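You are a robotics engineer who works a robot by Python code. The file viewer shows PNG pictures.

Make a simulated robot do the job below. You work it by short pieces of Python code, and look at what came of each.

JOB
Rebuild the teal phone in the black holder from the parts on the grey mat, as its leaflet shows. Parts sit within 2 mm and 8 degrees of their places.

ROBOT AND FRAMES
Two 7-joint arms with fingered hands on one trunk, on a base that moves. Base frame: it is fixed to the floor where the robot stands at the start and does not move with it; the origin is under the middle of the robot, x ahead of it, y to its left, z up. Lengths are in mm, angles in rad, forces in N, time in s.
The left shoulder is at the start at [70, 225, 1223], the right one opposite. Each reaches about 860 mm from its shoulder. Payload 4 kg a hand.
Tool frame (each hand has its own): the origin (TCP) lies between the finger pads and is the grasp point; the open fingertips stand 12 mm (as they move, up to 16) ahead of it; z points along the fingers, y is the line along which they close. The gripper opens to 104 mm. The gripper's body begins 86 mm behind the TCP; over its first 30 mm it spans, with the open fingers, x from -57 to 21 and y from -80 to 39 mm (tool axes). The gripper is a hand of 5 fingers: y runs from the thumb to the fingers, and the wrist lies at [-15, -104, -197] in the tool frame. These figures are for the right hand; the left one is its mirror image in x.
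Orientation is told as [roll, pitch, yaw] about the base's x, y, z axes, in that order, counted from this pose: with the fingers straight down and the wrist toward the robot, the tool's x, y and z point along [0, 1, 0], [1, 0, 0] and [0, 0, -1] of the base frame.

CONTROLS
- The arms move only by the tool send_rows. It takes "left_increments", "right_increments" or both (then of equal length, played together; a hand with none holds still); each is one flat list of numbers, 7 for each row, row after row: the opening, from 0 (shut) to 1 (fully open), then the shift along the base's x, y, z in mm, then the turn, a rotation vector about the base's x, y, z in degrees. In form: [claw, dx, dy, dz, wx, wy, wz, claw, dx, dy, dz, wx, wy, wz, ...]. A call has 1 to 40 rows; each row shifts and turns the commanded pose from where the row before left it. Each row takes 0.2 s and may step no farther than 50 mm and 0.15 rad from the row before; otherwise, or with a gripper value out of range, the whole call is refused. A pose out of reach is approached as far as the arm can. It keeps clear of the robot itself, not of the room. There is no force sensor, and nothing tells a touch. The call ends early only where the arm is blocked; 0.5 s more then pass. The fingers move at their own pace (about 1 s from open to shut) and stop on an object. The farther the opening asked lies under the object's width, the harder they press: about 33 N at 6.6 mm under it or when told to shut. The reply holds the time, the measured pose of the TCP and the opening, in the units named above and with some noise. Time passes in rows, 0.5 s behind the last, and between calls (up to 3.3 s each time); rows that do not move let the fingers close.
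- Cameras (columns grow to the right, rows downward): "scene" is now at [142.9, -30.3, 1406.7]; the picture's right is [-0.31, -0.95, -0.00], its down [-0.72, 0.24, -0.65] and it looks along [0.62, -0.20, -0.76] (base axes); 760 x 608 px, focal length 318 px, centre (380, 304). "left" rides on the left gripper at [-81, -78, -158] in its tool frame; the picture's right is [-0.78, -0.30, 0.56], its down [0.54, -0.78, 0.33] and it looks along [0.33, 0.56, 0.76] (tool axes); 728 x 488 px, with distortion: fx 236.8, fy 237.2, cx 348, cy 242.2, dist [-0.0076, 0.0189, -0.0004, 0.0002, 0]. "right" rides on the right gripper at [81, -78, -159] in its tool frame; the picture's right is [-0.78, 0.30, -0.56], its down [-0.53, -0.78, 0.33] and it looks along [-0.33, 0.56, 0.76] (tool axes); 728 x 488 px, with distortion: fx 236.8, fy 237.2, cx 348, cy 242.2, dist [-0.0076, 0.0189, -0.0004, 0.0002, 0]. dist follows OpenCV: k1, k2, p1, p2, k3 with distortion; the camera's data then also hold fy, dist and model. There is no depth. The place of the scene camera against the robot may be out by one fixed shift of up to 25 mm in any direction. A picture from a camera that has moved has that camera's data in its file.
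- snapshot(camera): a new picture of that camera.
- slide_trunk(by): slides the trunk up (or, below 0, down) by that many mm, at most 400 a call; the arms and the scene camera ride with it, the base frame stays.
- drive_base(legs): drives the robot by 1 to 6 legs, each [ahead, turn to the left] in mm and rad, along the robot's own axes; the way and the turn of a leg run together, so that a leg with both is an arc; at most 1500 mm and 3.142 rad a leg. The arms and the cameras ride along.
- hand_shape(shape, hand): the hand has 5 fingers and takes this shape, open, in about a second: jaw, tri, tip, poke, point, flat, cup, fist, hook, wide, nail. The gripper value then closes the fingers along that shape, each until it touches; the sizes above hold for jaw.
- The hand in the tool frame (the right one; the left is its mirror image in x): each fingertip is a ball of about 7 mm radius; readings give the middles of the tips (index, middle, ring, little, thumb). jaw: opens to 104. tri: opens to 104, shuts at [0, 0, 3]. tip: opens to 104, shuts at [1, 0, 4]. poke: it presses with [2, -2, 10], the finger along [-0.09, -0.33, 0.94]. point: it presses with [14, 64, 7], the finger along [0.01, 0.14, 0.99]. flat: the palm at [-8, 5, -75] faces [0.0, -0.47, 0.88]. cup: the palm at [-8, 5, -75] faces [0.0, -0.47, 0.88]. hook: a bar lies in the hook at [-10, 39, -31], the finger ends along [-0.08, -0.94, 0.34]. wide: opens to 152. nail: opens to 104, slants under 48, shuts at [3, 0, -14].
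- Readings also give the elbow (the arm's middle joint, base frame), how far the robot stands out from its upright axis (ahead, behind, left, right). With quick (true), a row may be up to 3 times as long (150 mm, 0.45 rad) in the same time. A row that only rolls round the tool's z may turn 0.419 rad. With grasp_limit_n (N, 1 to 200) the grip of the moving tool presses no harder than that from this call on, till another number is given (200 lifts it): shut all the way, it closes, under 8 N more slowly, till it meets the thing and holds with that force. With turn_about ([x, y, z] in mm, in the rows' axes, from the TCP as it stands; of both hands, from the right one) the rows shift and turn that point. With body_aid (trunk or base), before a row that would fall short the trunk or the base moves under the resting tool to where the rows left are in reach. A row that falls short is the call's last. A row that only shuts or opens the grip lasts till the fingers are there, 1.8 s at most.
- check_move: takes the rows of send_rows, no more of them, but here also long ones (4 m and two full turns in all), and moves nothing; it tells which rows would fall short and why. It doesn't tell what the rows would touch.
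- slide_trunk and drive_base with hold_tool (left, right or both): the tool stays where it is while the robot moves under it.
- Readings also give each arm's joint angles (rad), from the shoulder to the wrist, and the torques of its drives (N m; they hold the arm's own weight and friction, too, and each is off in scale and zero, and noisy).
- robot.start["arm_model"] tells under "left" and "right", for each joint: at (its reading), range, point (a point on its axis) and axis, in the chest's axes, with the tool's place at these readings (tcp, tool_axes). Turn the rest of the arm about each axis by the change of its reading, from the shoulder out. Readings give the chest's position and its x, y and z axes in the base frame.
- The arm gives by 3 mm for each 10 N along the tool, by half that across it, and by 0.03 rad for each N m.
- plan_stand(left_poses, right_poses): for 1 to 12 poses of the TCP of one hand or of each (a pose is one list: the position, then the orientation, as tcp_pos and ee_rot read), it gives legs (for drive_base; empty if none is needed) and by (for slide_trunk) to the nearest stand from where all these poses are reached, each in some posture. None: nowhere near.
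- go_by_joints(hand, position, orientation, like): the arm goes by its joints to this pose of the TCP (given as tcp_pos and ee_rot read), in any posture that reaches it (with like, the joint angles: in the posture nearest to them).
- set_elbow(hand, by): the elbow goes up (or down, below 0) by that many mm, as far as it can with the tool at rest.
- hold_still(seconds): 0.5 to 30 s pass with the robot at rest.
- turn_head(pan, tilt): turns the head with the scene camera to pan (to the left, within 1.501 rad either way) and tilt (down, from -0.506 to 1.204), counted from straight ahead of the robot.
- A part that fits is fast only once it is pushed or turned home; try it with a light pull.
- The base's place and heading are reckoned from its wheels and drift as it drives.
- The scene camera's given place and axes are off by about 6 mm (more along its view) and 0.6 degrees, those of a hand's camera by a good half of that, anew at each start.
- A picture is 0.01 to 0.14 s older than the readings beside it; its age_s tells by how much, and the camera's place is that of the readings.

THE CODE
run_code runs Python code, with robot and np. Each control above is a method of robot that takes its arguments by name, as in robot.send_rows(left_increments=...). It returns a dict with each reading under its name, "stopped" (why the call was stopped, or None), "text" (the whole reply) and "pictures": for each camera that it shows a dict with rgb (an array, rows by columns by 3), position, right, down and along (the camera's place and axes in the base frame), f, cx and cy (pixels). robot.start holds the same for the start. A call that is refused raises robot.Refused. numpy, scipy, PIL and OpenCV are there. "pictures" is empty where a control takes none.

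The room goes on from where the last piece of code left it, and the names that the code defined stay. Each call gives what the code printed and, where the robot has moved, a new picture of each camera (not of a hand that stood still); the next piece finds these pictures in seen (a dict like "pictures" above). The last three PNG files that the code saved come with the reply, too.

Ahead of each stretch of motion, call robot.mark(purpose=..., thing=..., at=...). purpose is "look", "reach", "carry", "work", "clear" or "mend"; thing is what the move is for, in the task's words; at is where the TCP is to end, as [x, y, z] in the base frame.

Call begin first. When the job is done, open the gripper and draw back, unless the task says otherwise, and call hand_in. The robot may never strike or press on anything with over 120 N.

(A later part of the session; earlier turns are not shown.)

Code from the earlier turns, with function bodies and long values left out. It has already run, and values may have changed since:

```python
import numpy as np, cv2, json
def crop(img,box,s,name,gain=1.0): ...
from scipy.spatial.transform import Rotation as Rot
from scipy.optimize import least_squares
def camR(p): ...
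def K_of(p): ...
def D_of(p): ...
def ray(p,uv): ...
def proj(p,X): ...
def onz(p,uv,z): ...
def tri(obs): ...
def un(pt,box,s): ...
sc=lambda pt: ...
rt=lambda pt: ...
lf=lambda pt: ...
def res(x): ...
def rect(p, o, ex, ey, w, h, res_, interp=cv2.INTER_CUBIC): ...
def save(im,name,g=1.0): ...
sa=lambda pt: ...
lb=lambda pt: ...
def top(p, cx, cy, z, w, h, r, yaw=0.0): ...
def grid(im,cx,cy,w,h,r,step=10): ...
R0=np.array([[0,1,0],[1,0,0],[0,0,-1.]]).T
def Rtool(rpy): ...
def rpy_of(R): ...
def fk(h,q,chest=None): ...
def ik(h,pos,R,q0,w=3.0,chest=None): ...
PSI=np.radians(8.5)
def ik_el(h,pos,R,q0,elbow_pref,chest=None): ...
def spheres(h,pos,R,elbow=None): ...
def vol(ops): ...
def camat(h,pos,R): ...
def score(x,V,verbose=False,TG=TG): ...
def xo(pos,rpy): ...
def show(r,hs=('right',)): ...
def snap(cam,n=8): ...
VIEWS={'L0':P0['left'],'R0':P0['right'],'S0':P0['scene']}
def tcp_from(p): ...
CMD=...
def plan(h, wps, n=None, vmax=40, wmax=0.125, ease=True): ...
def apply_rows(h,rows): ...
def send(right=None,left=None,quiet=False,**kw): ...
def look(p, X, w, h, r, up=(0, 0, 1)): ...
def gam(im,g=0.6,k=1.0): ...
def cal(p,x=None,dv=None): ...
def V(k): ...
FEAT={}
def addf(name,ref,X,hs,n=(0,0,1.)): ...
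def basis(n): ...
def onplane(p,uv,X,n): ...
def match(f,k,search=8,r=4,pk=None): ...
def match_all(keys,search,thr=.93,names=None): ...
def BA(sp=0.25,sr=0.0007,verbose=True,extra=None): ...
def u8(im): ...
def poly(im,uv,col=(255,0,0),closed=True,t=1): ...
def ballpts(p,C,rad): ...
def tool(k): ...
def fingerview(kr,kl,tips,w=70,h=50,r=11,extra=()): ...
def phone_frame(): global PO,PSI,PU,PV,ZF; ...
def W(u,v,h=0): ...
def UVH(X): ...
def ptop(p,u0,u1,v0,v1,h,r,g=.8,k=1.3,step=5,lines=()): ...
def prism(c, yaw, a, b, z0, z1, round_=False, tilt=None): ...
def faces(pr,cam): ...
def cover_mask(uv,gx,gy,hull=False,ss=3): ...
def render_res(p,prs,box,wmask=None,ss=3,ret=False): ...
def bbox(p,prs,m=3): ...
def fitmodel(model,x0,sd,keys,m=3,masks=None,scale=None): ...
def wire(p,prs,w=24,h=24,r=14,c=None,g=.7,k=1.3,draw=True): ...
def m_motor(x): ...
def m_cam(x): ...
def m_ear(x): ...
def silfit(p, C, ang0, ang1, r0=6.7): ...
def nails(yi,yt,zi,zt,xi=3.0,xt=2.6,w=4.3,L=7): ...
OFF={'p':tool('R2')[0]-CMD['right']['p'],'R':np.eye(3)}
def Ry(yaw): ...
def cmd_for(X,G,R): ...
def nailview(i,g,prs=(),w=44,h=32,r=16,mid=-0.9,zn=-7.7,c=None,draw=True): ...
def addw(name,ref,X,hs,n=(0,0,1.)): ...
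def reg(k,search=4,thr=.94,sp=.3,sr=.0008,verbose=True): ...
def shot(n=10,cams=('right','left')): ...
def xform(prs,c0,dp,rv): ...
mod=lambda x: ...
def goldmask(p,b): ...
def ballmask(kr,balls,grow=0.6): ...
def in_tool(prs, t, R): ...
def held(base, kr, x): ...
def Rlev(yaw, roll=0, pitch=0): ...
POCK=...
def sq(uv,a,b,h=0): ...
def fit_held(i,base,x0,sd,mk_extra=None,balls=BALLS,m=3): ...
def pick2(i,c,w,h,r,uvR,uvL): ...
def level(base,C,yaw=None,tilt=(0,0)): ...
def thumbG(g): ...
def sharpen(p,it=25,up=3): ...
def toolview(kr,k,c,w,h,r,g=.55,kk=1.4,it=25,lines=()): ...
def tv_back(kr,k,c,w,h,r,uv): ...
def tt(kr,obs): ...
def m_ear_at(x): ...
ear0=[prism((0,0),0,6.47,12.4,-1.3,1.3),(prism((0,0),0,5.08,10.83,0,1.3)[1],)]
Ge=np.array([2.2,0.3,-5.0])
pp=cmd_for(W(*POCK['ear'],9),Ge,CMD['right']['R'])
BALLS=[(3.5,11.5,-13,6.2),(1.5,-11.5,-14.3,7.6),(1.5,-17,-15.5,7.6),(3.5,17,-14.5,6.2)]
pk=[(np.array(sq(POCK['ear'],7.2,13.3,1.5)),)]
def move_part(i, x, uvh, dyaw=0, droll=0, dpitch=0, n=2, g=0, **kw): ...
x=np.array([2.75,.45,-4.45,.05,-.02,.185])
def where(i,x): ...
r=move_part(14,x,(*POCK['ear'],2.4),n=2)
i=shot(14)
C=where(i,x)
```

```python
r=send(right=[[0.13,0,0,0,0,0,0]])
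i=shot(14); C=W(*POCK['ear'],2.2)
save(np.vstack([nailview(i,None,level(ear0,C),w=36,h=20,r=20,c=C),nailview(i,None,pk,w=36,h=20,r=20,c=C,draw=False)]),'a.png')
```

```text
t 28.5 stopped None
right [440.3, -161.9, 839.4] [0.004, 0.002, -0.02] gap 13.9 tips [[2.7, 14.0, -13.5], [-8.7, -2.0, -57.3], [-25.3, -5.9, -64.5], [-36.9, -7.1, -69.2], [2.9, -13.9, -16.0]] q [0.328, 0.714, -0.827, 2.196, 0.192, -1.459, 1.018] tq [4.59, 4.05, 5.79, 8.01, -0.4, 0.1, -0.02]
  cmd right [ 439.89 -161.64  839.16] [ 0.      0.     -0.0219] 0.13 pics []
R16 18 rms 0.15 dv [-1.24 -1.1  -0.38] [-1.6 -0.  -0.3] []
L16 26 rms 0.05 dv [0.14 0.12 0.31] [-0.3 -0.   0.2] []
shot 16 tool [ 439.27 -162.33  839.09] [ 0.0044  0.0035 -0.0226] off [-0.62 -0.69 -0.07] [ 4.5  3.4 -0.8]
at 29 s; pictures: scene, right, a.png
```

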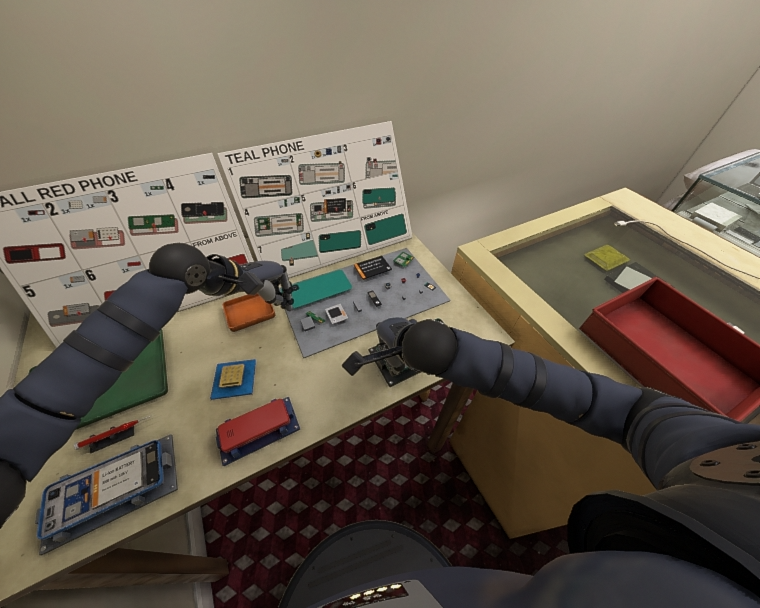

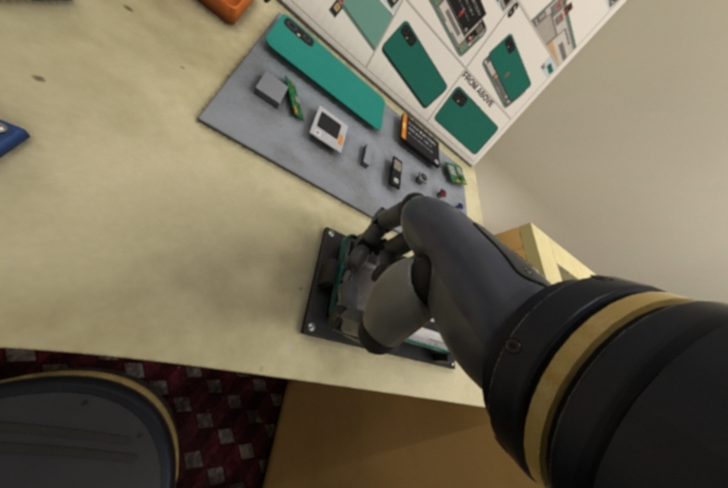

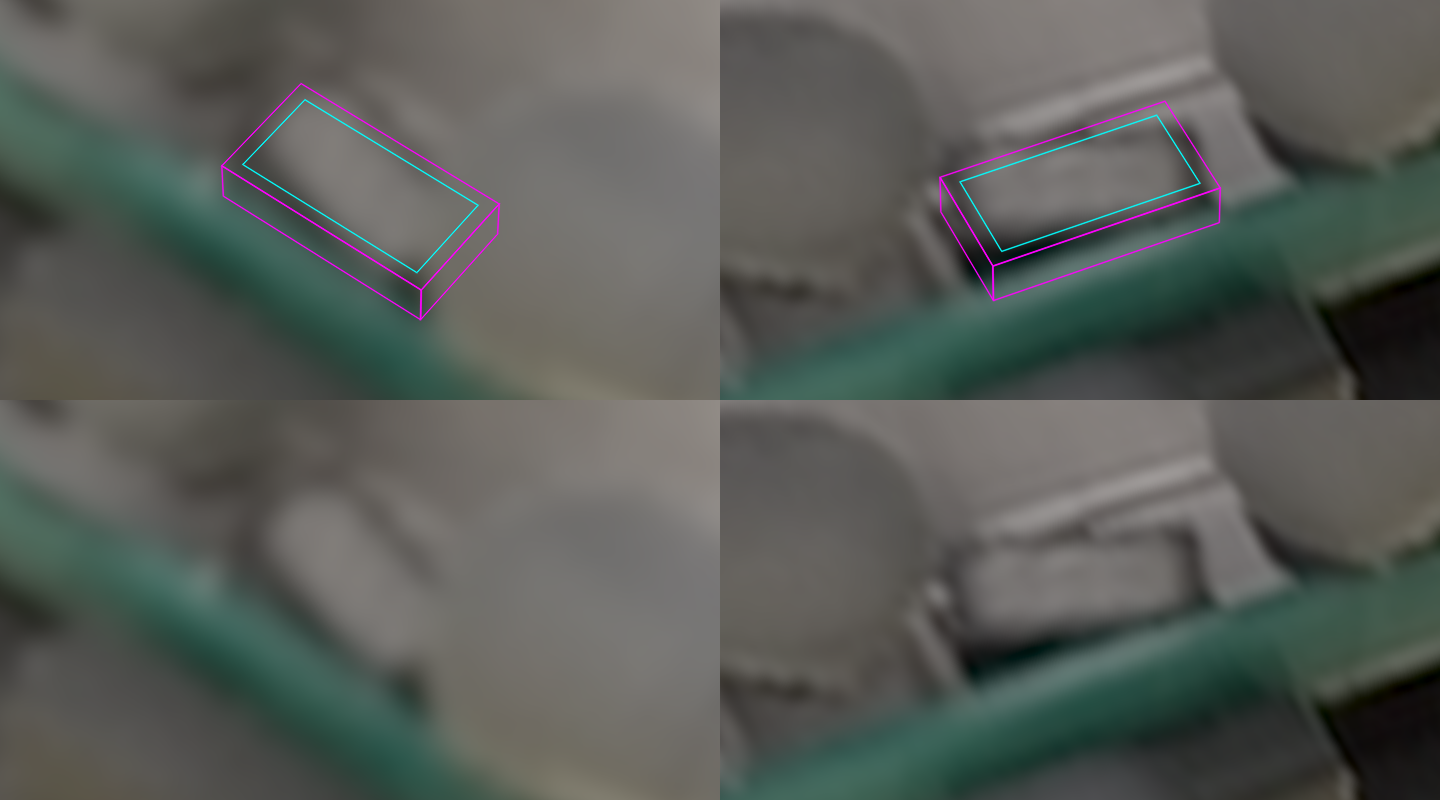

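```python
VIEWS['R16']=dict(snap('right',30),cmd=VIEWS['R16']['cmd']); VIEWS['L16']=snap('left',30)
def placed(base,x): # x: u v h, rotation vector in (v,left,up) axes
    return in_tool(xform(base,[0,0,0],np.zeros(3),x[3:6]),W(*x[:3]),Ry(PSI))
def rimmask(p,b):
    I=p['rgb'][b[1]:b[3],b[0]:b[2]]; g=(I[...,1]-I[...,0])>5
    return 1-g.astype(float)
bm=ballmask('R16',[(3.2,15,-13.5,6.2),(2,-14,-15,7.6),(2,-19,-16,7.6)],.3)
for x0 in([-89.3,-2.5,2.6,0,-.2,0],[-89,-2.5,2.6,0,0,-.25],[-89,-2.5,3,0.1,-.15,-.15]):
    x,e=fitmodel(lambda x:placed(ear0,x),x0,[2,2,2,.5,.5,.5],['R16','L16'],m=0,masks=lambda p,b:bm(p,b)*rimmask(p,b),scale=np.ones(6)*.02); print(x[:3].round(2),np.degrees(x[3:]).round(1),round(e,2))
C=W(*x[:3]); out=[]
for dr in(True,False):
    out.append(np.hstack([wire(sharpen(V(k),30 if k[0]=='R' else 5),placed(ear0,x)+pk,28,20,26,C,.7,2.0,dr) for k in('R16','L16')]))
save(np.vstack(out),'a.png')
```

```text
[-89.22  -2.17   2.38] [ -1.4  -4.6 -14.7] 4.01
[-89.33  -2.34   2.37] [  0.7   1.1 -18.9] 4.38
[-89.32  -2.32   2.37] [  0.4  -0.4 -17.5] 4.47
at 29 s; pictures: a.png
```

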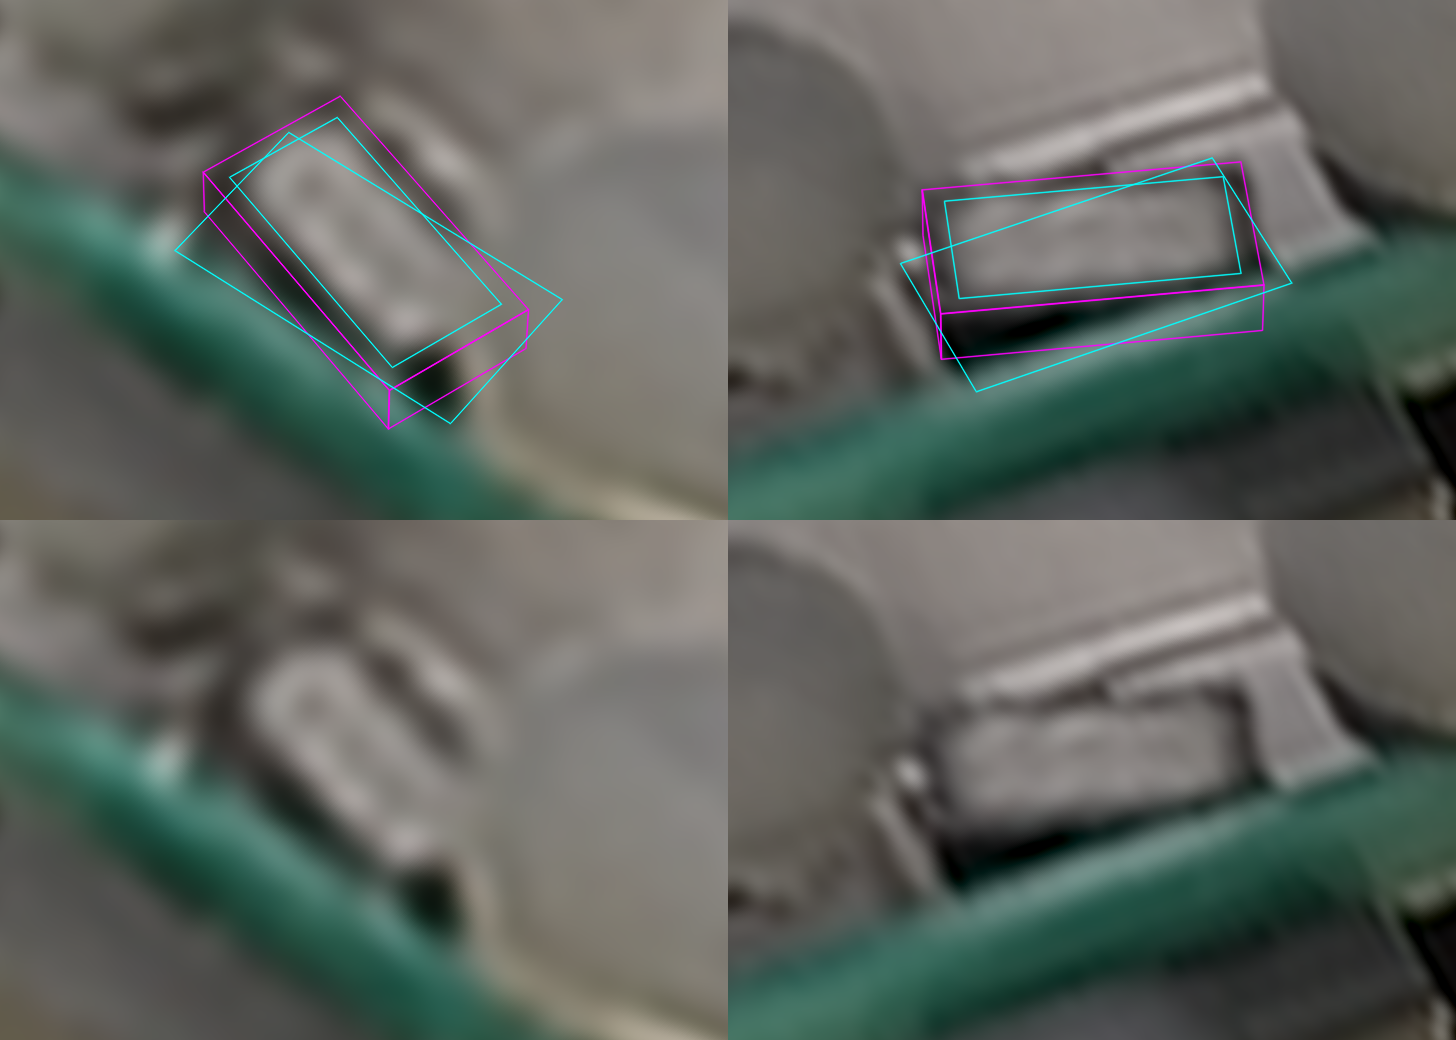

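```python
def tgrid(z): return [[[x,-20,z],[x,20,z]] for x in(-2,2,6)]+[[[-2,y,z],[6,y,z]] for y in(-15,-10,-5,0,5,10,15)]
def tv2(i,lines=(),w=44,h=26,r=16,k=2.2): return np.hstack([toolview('R%d'%i,c+str(i),(2,0,-6),w,h,r,.75,k,lines=lines) for c in 'RL'])
save(np.vstack([tv2(16),tv2(16,tgrid(-5.2)),tv2(13),tv2(11)]),'a.png')
```

```text
at 29 s; pictures: a.png
```

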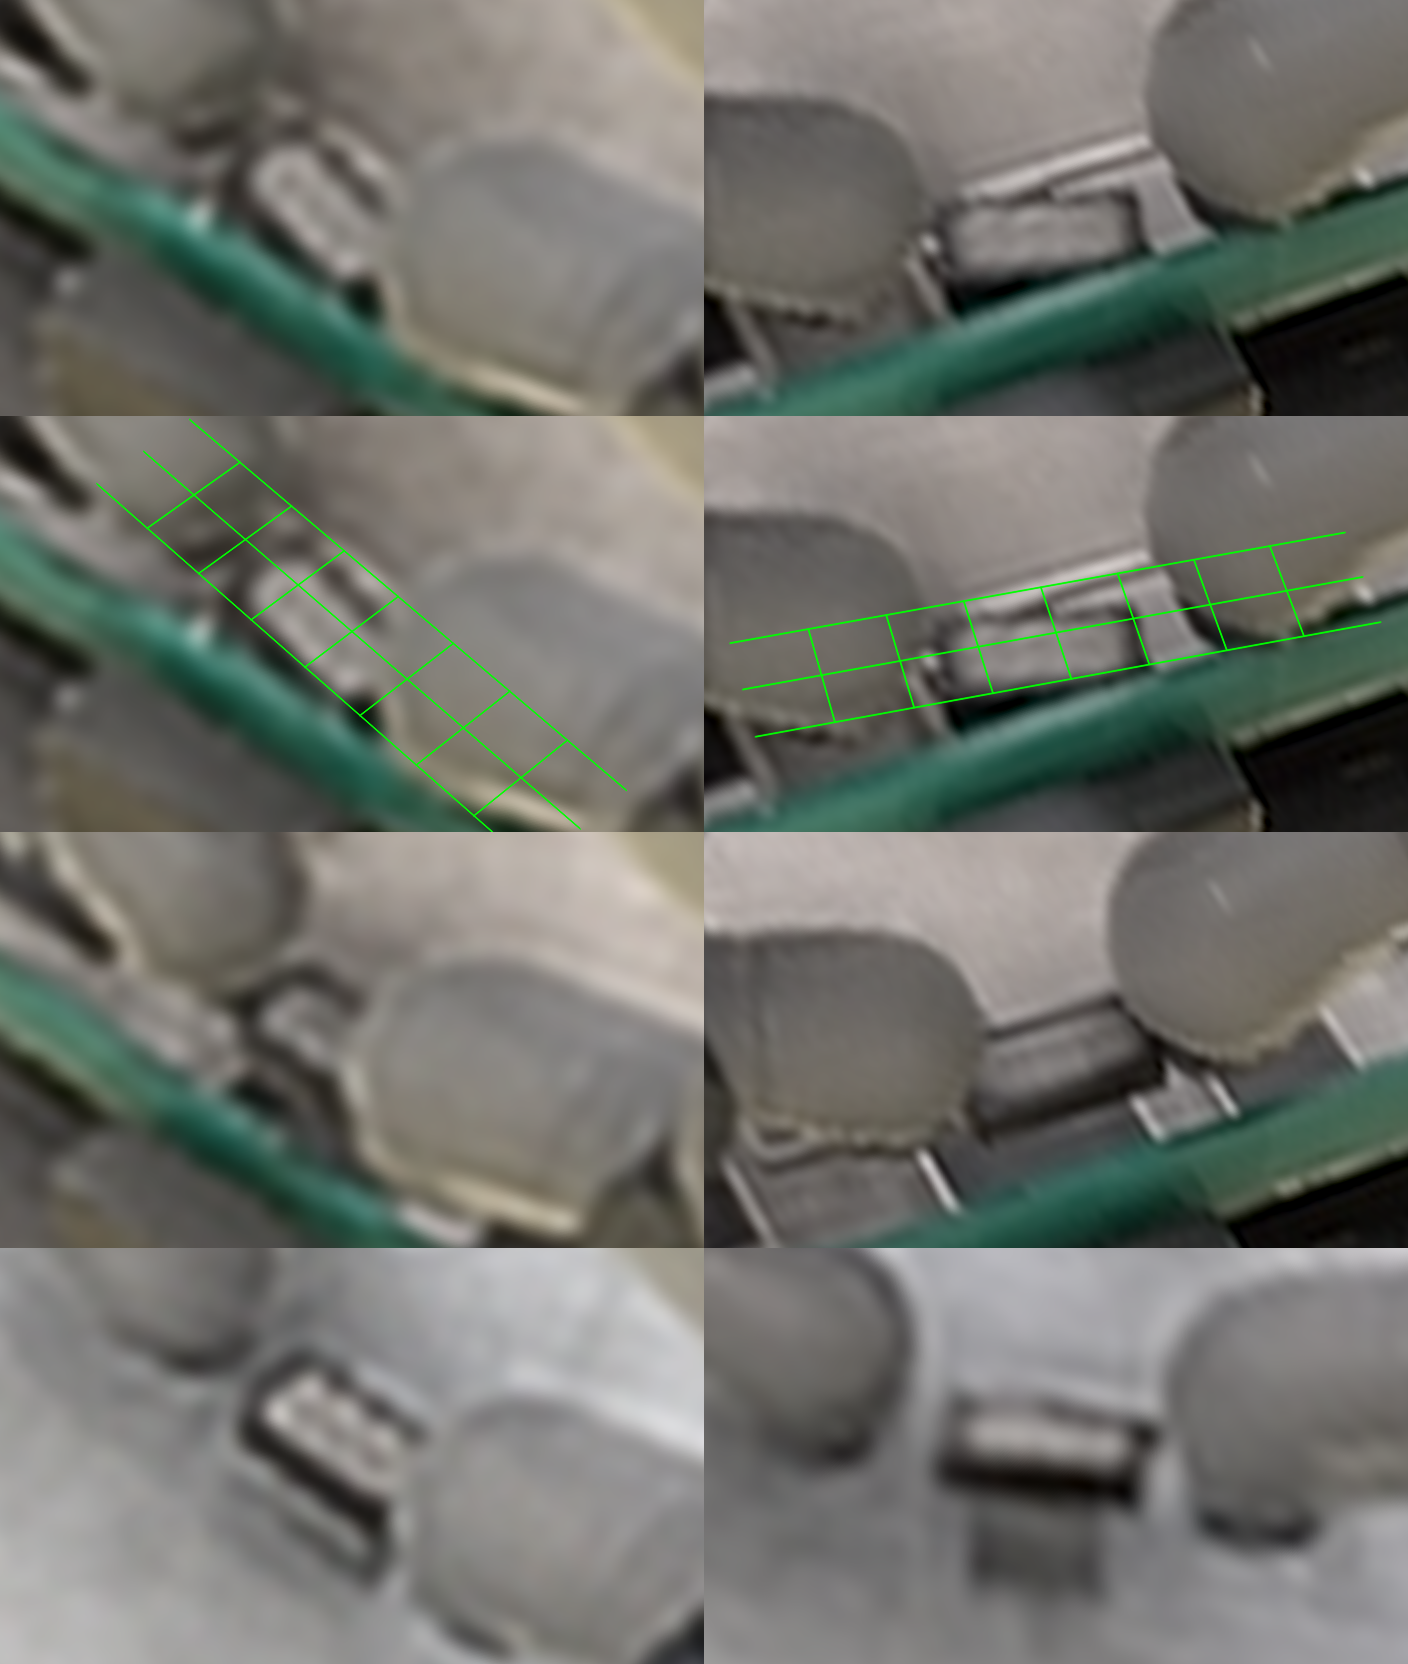

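```python
robot.mark(purpose='mend',thing='earpiece (lies turned on its pocket)',at=[440,-163,838])
t,R=tool('R16'); c=CMD['right']; dy=np.radians(-1.3); Q=Rot.from_euler('z',dy).as_matrix()
t2=W(-89.25,-2.2,0)-Q@R@np.array([4.3,0.2,0]); t2[2]=ZF+1.9-5.5
p2=t2-np.array([-.3,-.4,-.7]); print(t2,p2,c['p'])
rows=plan('right',[(np.r_[p2[:2]*.8+c['p'][:2]*.2,c['p'][2]+1.2],Q@c['R'],.098),(p2,None,.098)],n=3); rows[:,0]=.098; print(rows.round(2))
r=send(right=rows)
i=shot(14); t,R=tool('R%d'%i); print('part in tool',(R.T@(W(-89.25,-2.2,2.38)-t)).round(2))
save(np.vstack([tv2(i)]),'a.png')
```

```text
[ 440.39912631 -163.27339012  837.26271617] [ 440.69912631 -162.87339012  837.96271617] [ 439.88621846 -161.64330825  839.15961994]
[[ 0.1   0.31 -0.47  0.95 -0.   -0.   -0.53]
 [ 0.1   0.35 -0.53  0.23 -0.   -0.   -0.77]
 [ 0.1   0.15 -0.23 -2.38  0.    0.    0.  ]]
t 29.6 stopped None
right [441.1, -163.9, 838.3] [0.003, 0.0, -0.043] gap 9.7 tips [[3.1, 12.8, -13.3], [-7.8, -3.1, -49.0], [-25.8, -6.6, -57.7], [-37.2, -7.7, -63.4], [2.8, -12.7, -16.4]] q [0.323, 0.707, -0.826, 2.192, 0.173, -1.468, 1.033] tq [4.19, 4.47, 5.94, 8.02, -0.46, 0.13, 0.01]
  cmd right [ 440.7  -162.87  837.96] [ 0.      0.     -0.0446] 0.098 pics []
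R17 18 rms 0.19 dv [-0.16 -0.16  1.48] [-0.6 -0.  -0. ] [('matFR', [-0.1, 0.9])]
L17 26 rms 0.05 dv [0.12 0.11 0.25] [-0.3 -0.   0.2] []
shot 17 tool [ 440.27 -163.37  838.18] [ 0.0034 -0.0022 -0.0451] off [-0.42 -0.5   0.21] [ 3.3 -2.3 -0.6]
part in tool [ 4.42  0.33 -5.05]
at 30 s; pictures: scene, right, a.png
```

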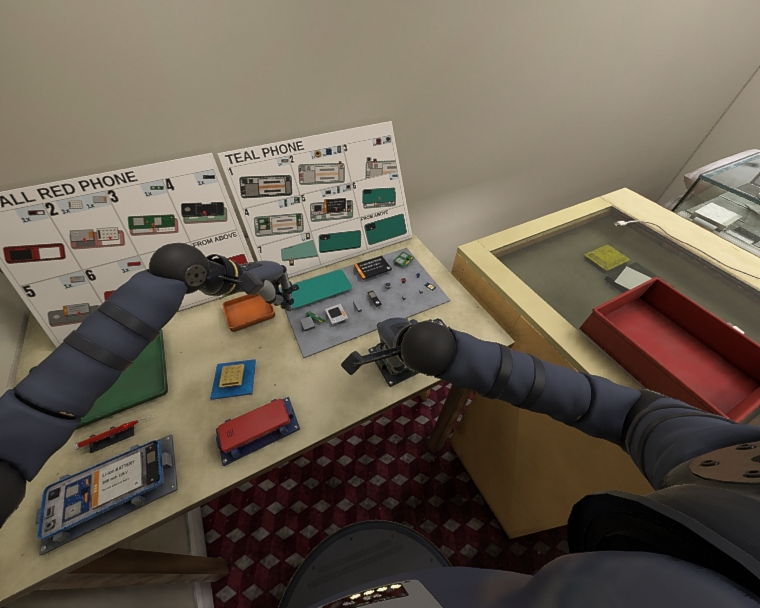

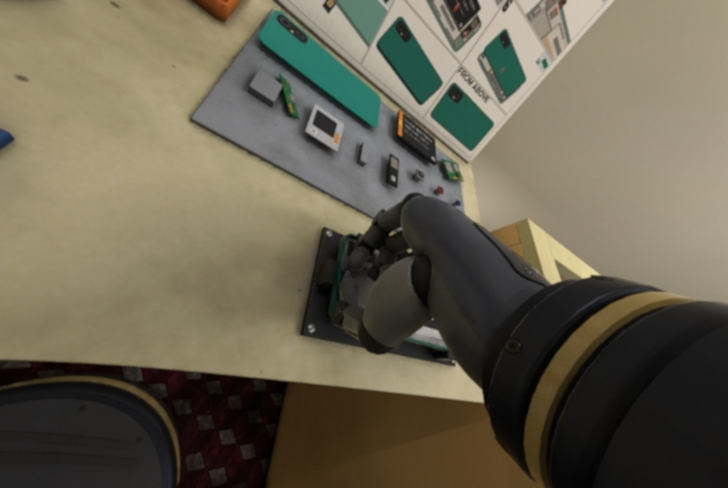

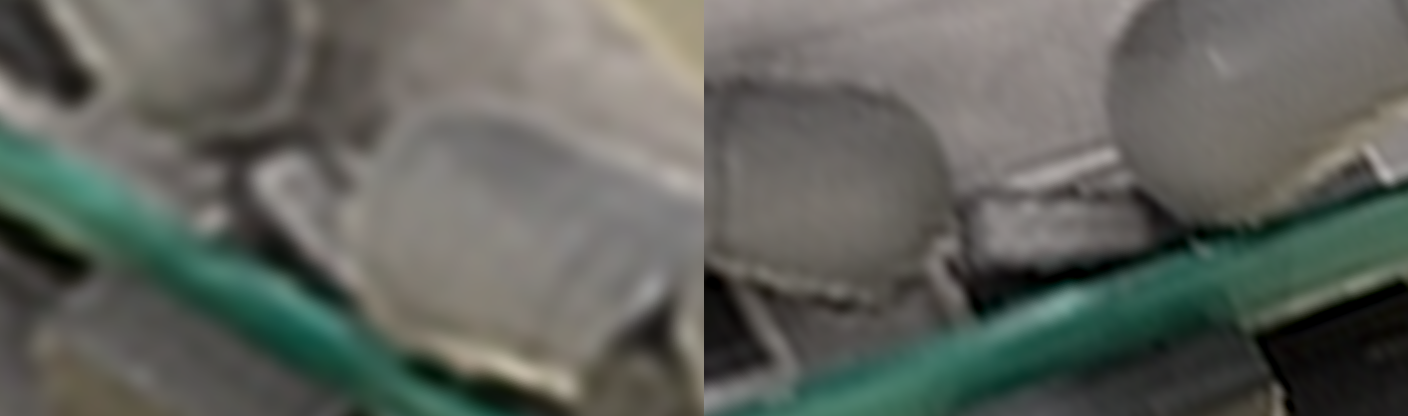

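```python
VIEWS['R17']=dict(snap('right',24),cmd=VIEWS['R17']['cmd']); VIEWS['L17']=snap('left',24)
def tops(keys,box,h,r,g=.75,k=2.2,lines=()): return np.hstack([ptop(sharpen(V(q),20 if q[0]=='R' else 4),*box,h,r,g,k,lines=lines) for q in keys])
save(np.vstack([tops(['L11','L16','L17'],(-101,-76,-26,12),4.4,19),tops(['R10','R16','R17'],(-101,-76,-26,12),4.4,19)]),'a.png')
```

```text
at 30 s; pictures: a.png
```

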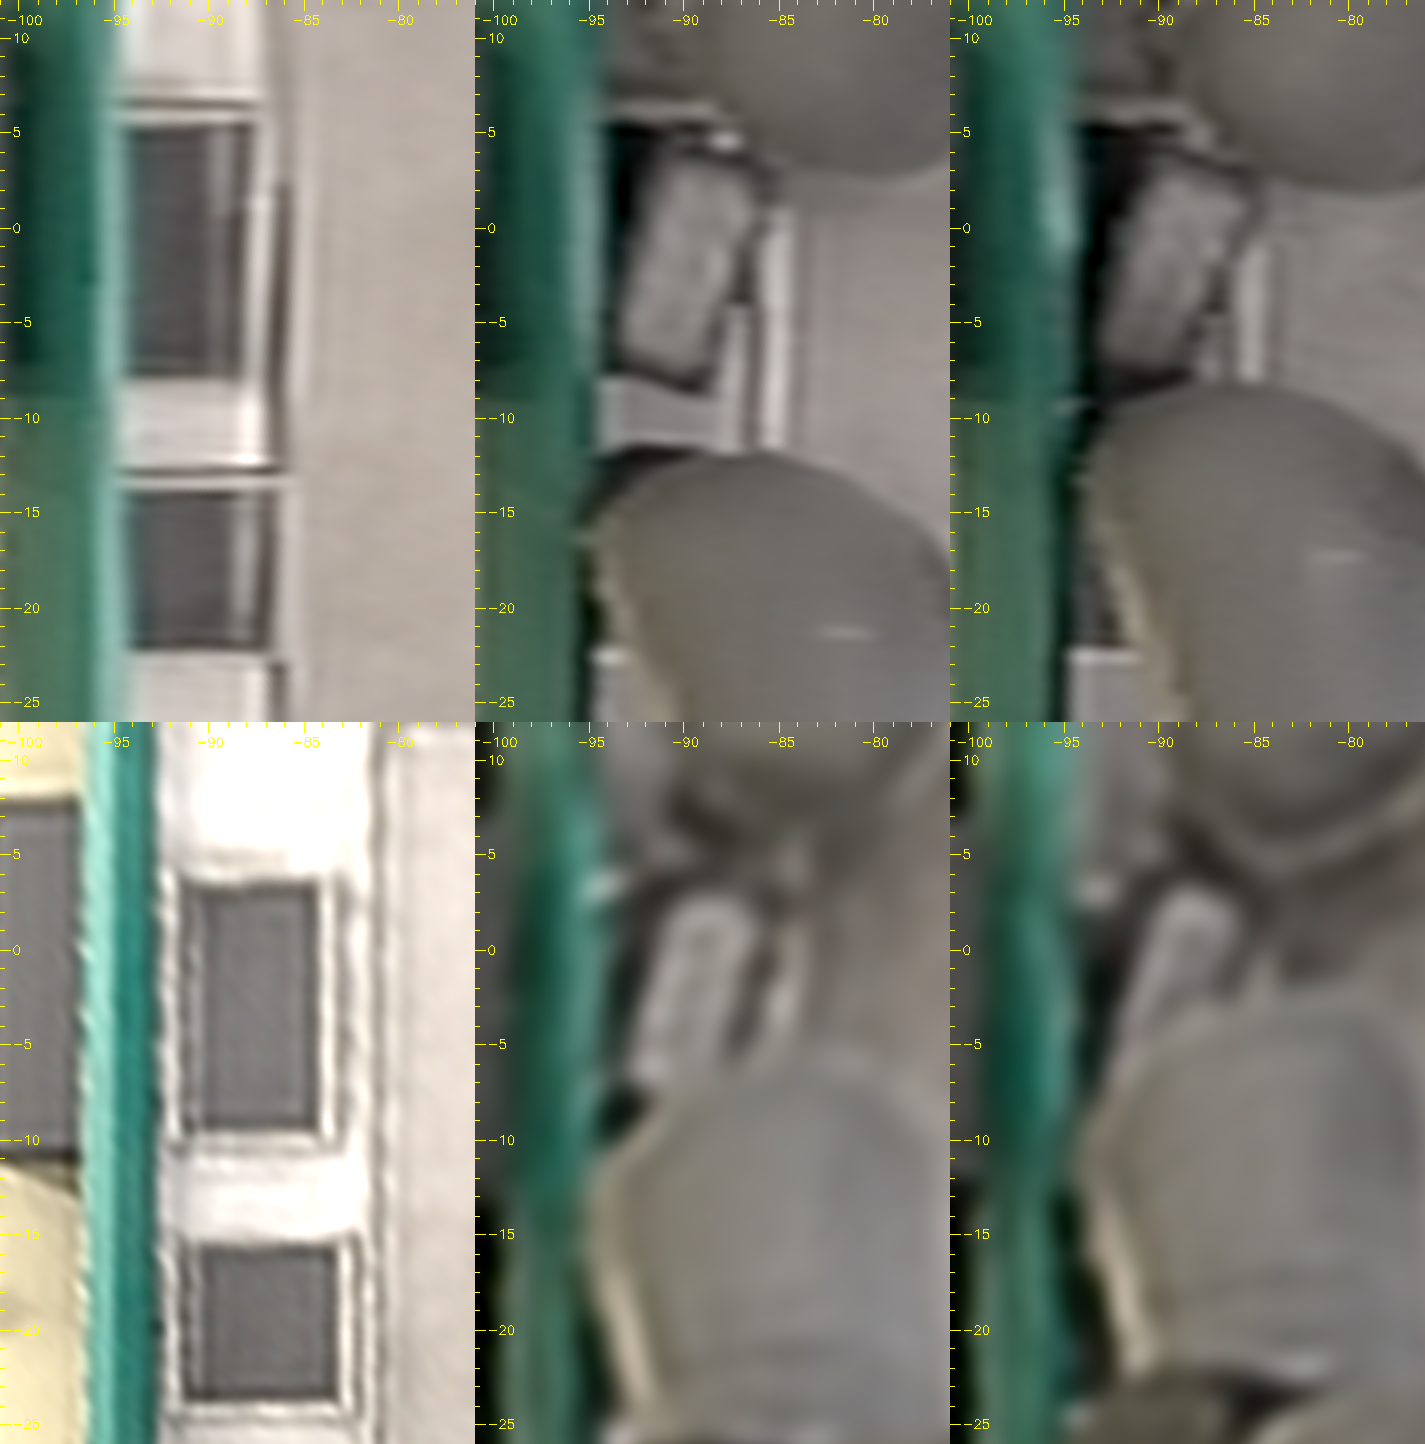

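```python
def ballfit(i,C0t,arcs,r0):
    t,R=tool('R%d'%i); C0=t+R@np.array(C0t)
    S_={k:np.vstack([silfit(V(k),C0,*a,r0) for a in aa]) for k,aa in arcs.items()}
    def f(x):
        o=[]
        for k,uv in S_.items():
            p=V(k); d=ray(p,uv); o+=list(np.linalg.norm(np.cross(d,x-p['position']),axis=1)-r0)
        return np.array(o)
    s=least_squares(f,C0,loss='soft_l1',f_scale=.15); return (R.T@(s.x-t)).round(2),UVH(s.x).round(2),s.fun.std().round(2)
for i in(4,9,16,17):
    y={4:12.3,9:13,16:14,17:12.3}[i]
    print(i,'thumb',ballfit(i,(2,-y,-14.3),{'R%d'%i:[(90,170)],'L%d'%i:[(120,200)]},7.8),'index',ballfit(i,(3.3,y,-13),{'R%d'%i:[(-30,30)],'L%d'%i:[(0,80)]},6.3))
def rawcrop(k,g=.7,kk=2.5): 
    im=sharpen(VIEWS[k],15)['rgb'][245:325,320:385]; return u8(gam(cv2.resize(im,None,fx=7.4,fy=7.4,interpolation=cv2.INTER_LANCZOS4),g,kk))
ims=[rawcrop(k) for k in('R9','R16','R17')]
for im in ims:
    for y in range(0,592,74): cv2.line(im,(0,y),(480,y),(0,255,0),1)
    for x_ in range(0,480,74): cv2.line(im,(x_,0),(x_,591),(0,255,0),1)
save(np.hstack(ims),'a.png')
```

```text
4 thumb (array([  1.63, -11.94, -13.03]), array([ 79.22, 123.1 ,  -3.05]), np.float64(1.41)) index (array([  5.33,  10.67, -16.17]), array([7.5530e+01, 1.4572e+02, 4.0000e-02]), np.float64(0.59))
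9 thumb (array([  3.27, -14.19, -13.29]), array([54.47, 11.45, 11.49]), np.float64(1.02)) index (array([  3.1 ,  12.6 , -11.44]), array([54.81, 38.2 , 13.73]), np.float64(0.09))
16 thumb (array([  3.25, -13.32, -14.54]), array([-91.81, -16.7 ,  12.83]), np.float64(0.59)) index (array([  3.19,  15.2 , -11.79]), array([-86.45,  11.31,   9.98]), np.float64(0.9))
17 thumb (array([  2.84, -10.89, -14.53]), array([-90.01, -13.53,  11.82]), np.float64(0.36)) index (array([  2.05,  12.93, -10.68]), array([-84.28,   9.61,   8.03]), np.float64(0.54))
at 30 s; pictures: a.png
```

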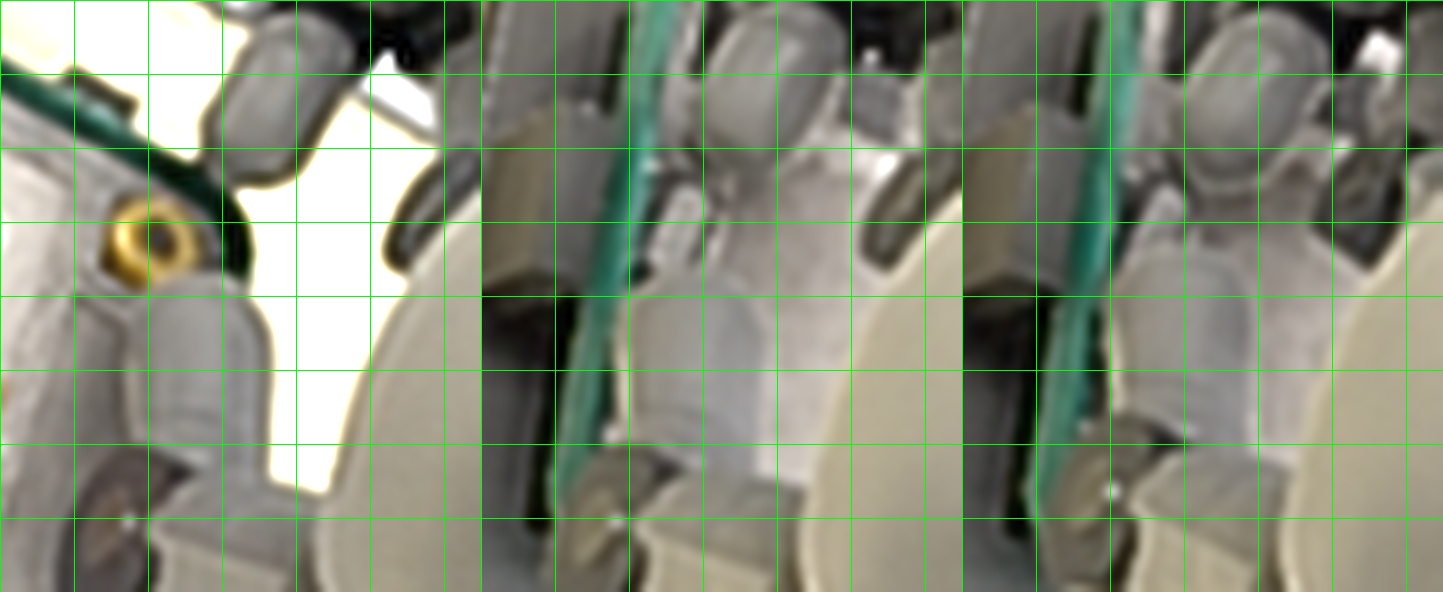

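```python
t,R=tool('R17'); piv=R@np.array([3,8,-5.])
def turn_rows(piv,deg,n,g,shift=(0,0,0)):
    out=[]; p=np.zeros(3)
    for k in range(1,n+1):
        Q=Rot.from_euler('z',np.radians(deg*k/n)).as_matrix(); q=piv-Q@piv+np.array(shift)*k/n
        out.append([g,*(q-p),0,0,deg/n]); p=q
    return out
r=send(right=turn_rows(piv,8,3,CMD['right']['g']))
i=shot(20)
save(np.vstack([tops(['L17','L%d'%i,'R%d'%i],(-101,-76,-20,12),3.7,19,lines=[(sq(POCK['ear'],6.5,12.4,3.7),(255,0,255))])]),'a.png')
```

```text
t 30.7 stopped None
right [441.6, -164.9, 838.4] [-0.001, 0.002, 0.096] gap 11.1 tips [[3.1, 12.8, -13.3], [-8.0, -3.7, -48.2], [-24.6, -6.3, -56.5], [-37.2, -8.2, -61.7], [1.5, -13.2, -15.5]] q [0.335, 0.764, -0.827, 2.19, 0.26, -1.36, 0.925] tq [4.7, 4.52, 6.85, 7.62, -0.38, 0.24, -0.01]
  cmd right [ 441.14 -163.98  837.96] [0.     0.     0.0951] 0.098 pics []
R18 20 rms 0.12 dv [-1.35  0.46 -0.74] [-0.3  0.3  0.2] []
L18 26 rms 0.05 dv [0.06 0.09 0.3 ] [-0.3 -0.1  0.3] []
shot 18 tool [ 440.48 -164.82  837.43] [0.0011 0.0005 0.0948] off [-0.66 -0.84 -0.53] [ 1.1  0.6 -0.3]
at 31 s; pictures: scene, right, a.png
```

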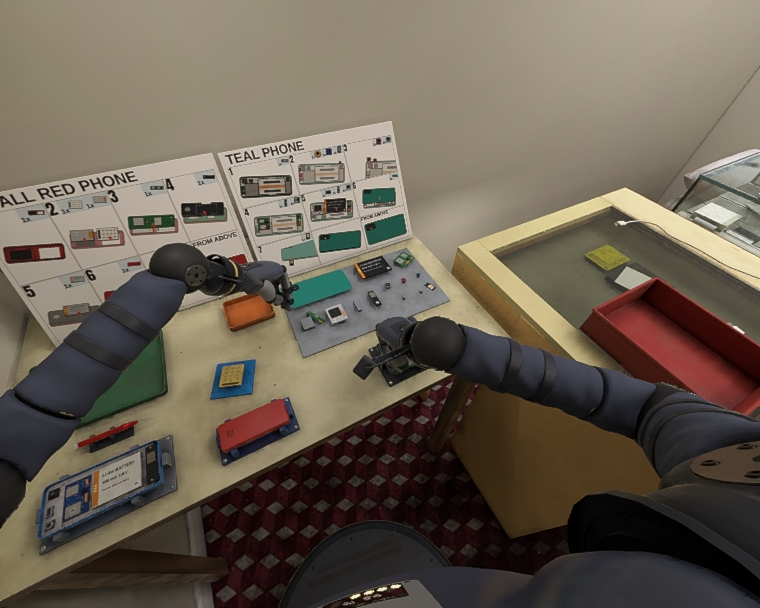

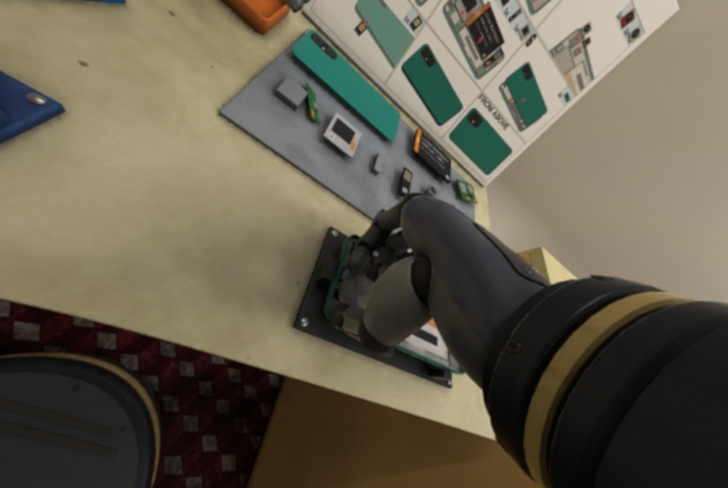

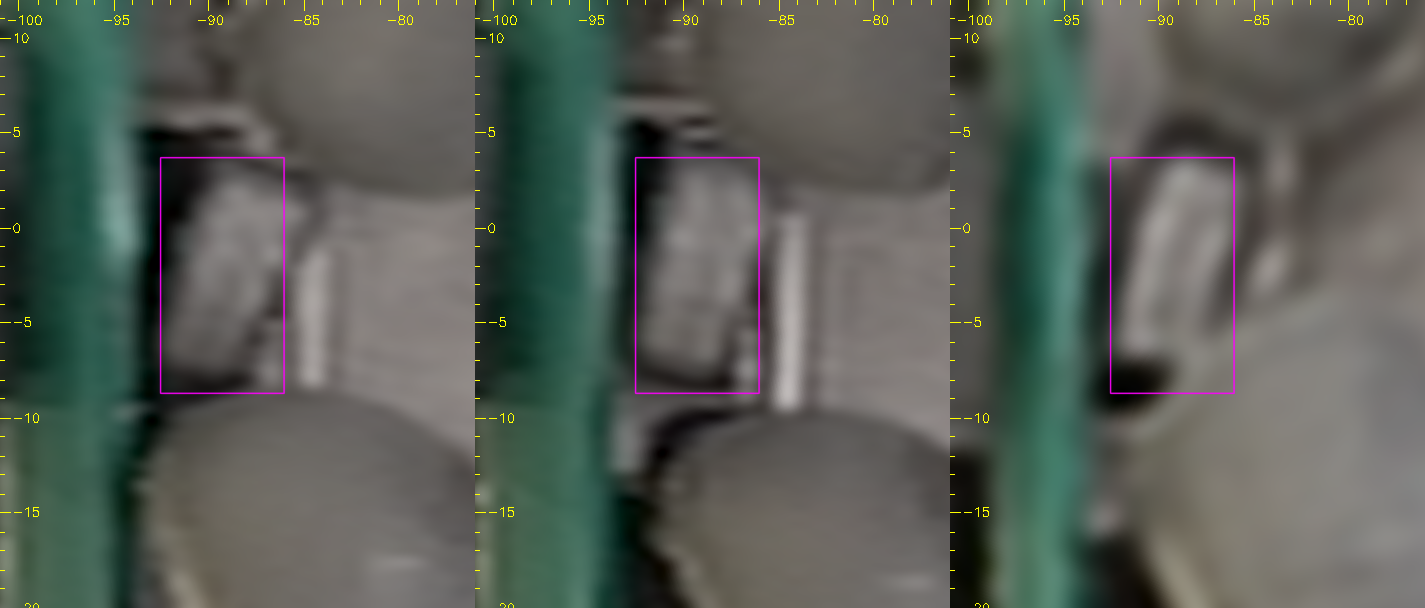

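```python
r=send(right=[[0,0,0,0,0,0,0]],grasp_limit_n=3)
i=shot(20)
def eview(i,extra=()): return tops(list(extra)+['L%d'%i,'R%d'%i],(-101,-76,-20,12),3.7,19,lines=[(sq(POCK['ear'],6.5,12.4,3.7),(255,0,255))])
save(eview(i,['L18']),'a.png')
```

```text
t 31.6 stopped None
right [441.8, -165.0, 838.1] [-0.001, 0.002, 0.094] gap 8.1 tips [[3.1, 9.7, -14.1], [-7.8, -3.7, -50.9], [-25.2, -7.3, -58.4], [-37.3, -7.7, -64.0], [2.6, -13.0, -14.7]] q [0.335, 0.764, -0.827, 2.189, 0.26, -1.358, 0.925] tq [4.56, 4.11, 6.67, 8.27, -0.45, 0.24, 0.07]
  cmd right [ 441.14 -163.98  837.96] [0.     0.     0.0951] 0.0 pics []
R19 19 rms 0.11 dv [-1.33  0.39 -0.75] [-0.3  0.4  0.4] []
L19 26 rms 0.05 dv [0.13 0.08 0.22] [-0.4 -0.1  0.2] []
shot 19 tool [ 440.77 -165.03  837.17] [0.0015 0.0008 0.0938] off [-0.37 -1.05 -0.79] [ 1.4  0.9 -1.2]
at 32 s; pictures: scene, a.png
```

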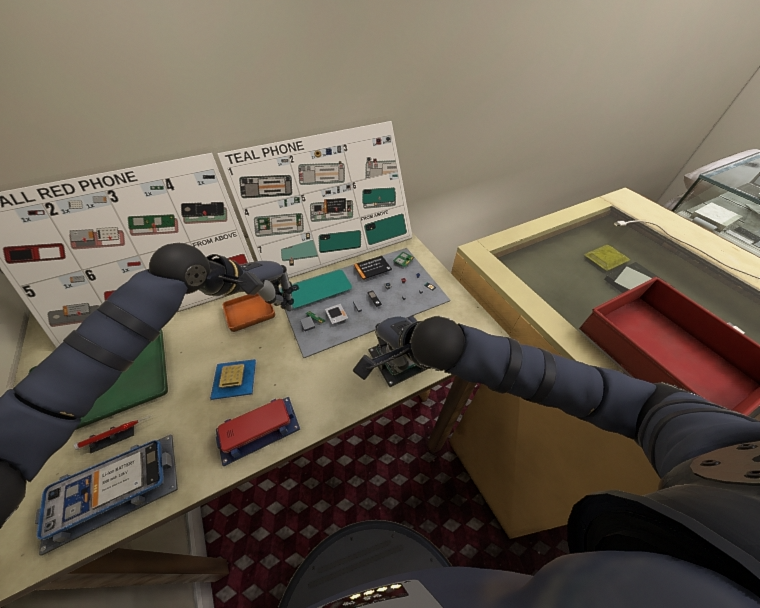

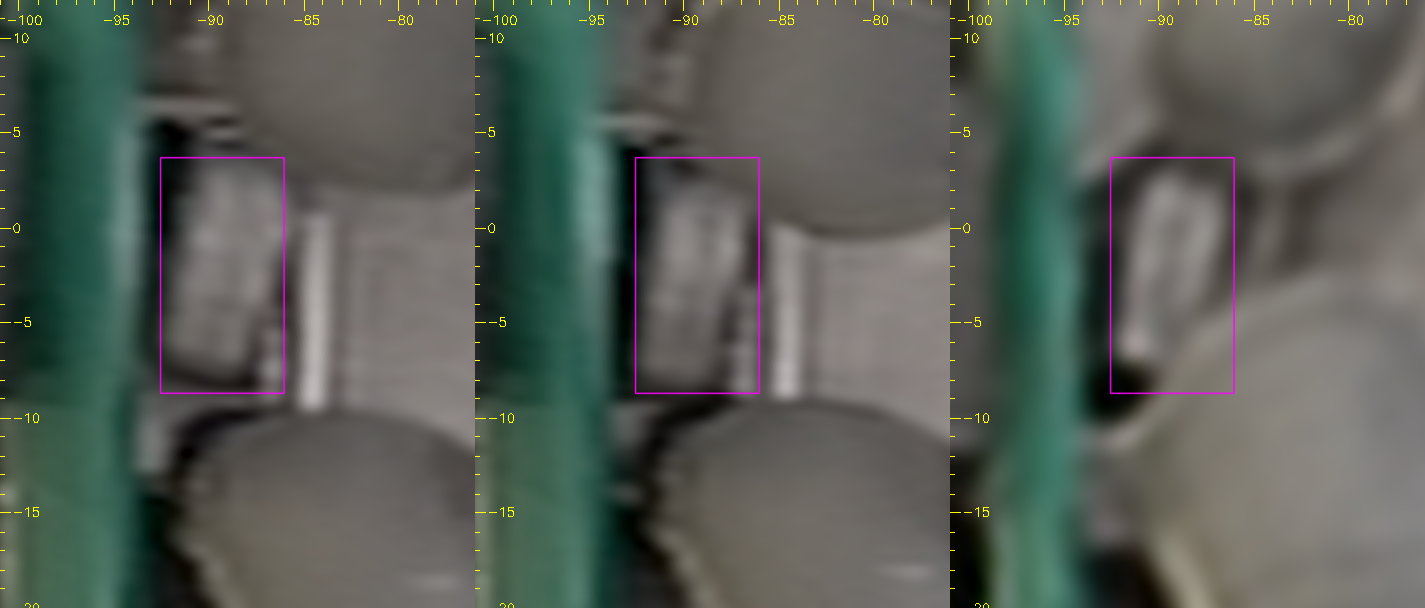

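```python
t,R=tool('R19'); piv=W(-89.25,-2.6,2.4)-t; piv[2]=0
r=send(right=turn_rows(piv,10,3,0))
i=shot(20)
save(eview(i,['L19']),'a.png')
```

```text
t 32.8 stopped None
right [441.4, -163.8, 837.6] [0.001, -0.002, 0.27] gap 8.1 tips [[3.1, 9.7, -14.1], [-8.5, -3.9, -52.4], [-25.7, -7.3, -60.2], [-37.0, -6.9, -66.4], [2.6, -13.0, -14.7]] q [0.356, 0.829, -0.834, 2.175, 0.379, -1.218, 0.773] tq [4.74, 5.03, 7.27, 7.44, -0.52, 0.33, 0.13]
  cmd right [ 442.17 -163.82  837.96] [0.     0.     0.2696] 0.0 pics []
R20 17 rms 0.1 dv [-0.62 -0.54  0.43] [-0.4  1.1  0.5] []
L20 26 rms 0.06 dv [0.12 0.08 0.2 ] [-0.3 -0.1  0.2] []
shot 20 tool [ 441.65 -164.98  837.33] [ 0.0033 -0.002   0.2703] off [-0.52 -1.15 -0.64] [ 3.8 -1.1  0.7]
at 33 s; pictures: scene, right, a.png
```

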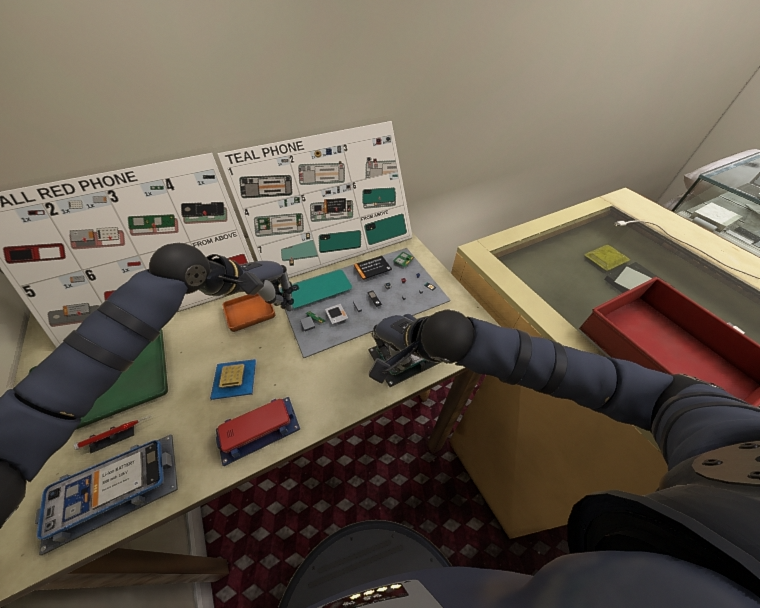

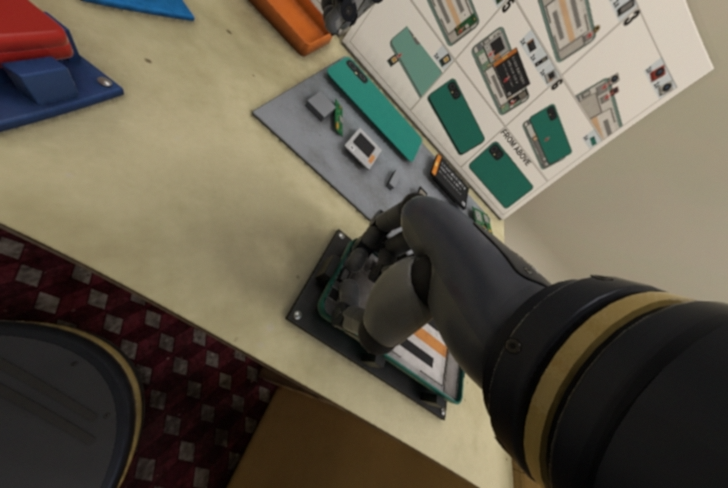

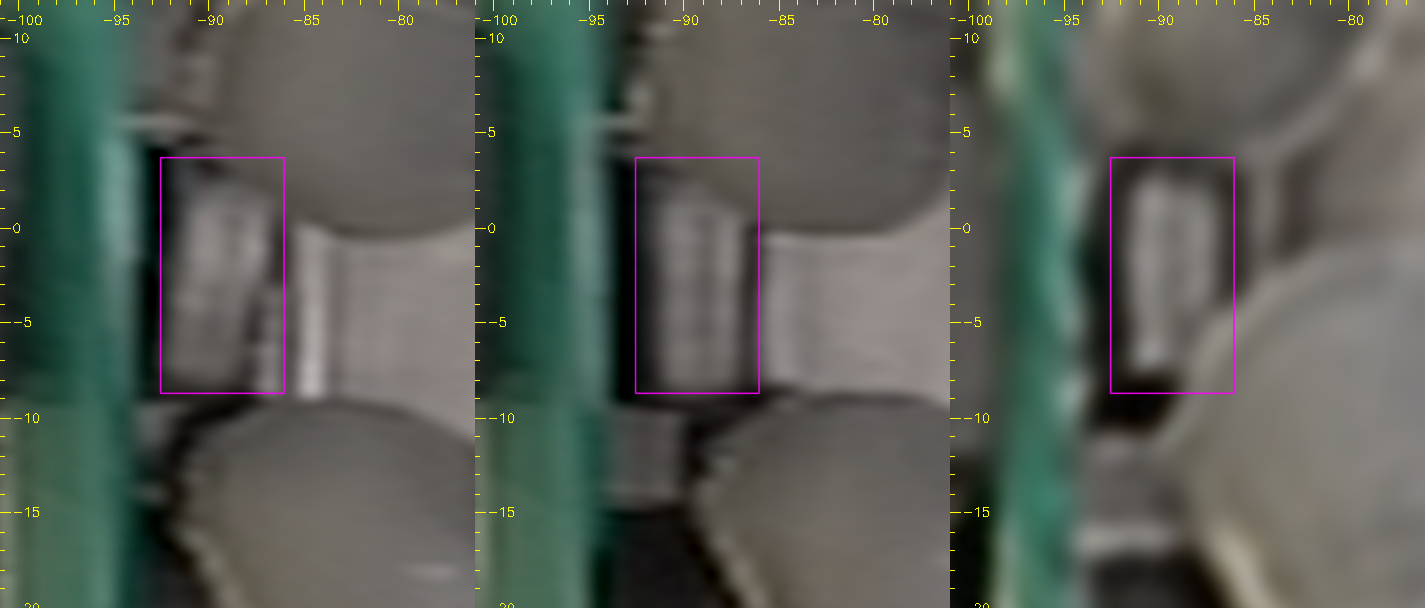

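```python
d=PU*0.15
r=send(right=[[0,d[0],d[1],-1.2,0,0,0],[0,0,0,-1.3,0,0,0]])
i=shot(20)
save(eview(i,['L20']),'a.png')
```

```text
t 33.5 stopped None
right [443.7, -164.3, 838.1] [0.003, -0.004, 0.268] gap 8.4 tips [[3.1, 9.7, -14.1], [-8.5, -3.9, -52.4], [-25.7, -7.3, -60.2], [-37.0, -6.9, -66.4], [1.9, -12.9, -15.0]] q [0.354, 0.827, -0.834, 2.171, 0.375, -1.213, 0.775] tq [3.7, 4.67, 5.92, 6.49, -0.26, 0.16, -0.06]
  cmd right [ 442.2  -163.97  835.46] [0.     0.     0.2696] 0.0 pics []
R21 18 rms 0.14 dv [-0.13 -0.76 -0.93] [-1.3 -0.4  1. ] [('matFR', [-0.2, 0.5])]
L21 26 rms 0.05 dv [0.14 0.07 0.27] [-0.4  0.1  0.2] []
shot 21 tool [ 442.3  -164.97  836.38] [ 0.0057 -0.0047  0.2676] off [ 0.1  -1.    0.92] [ 6.8 -3.1 -2. ]
at 33 s; pictures: scene, a.png
```

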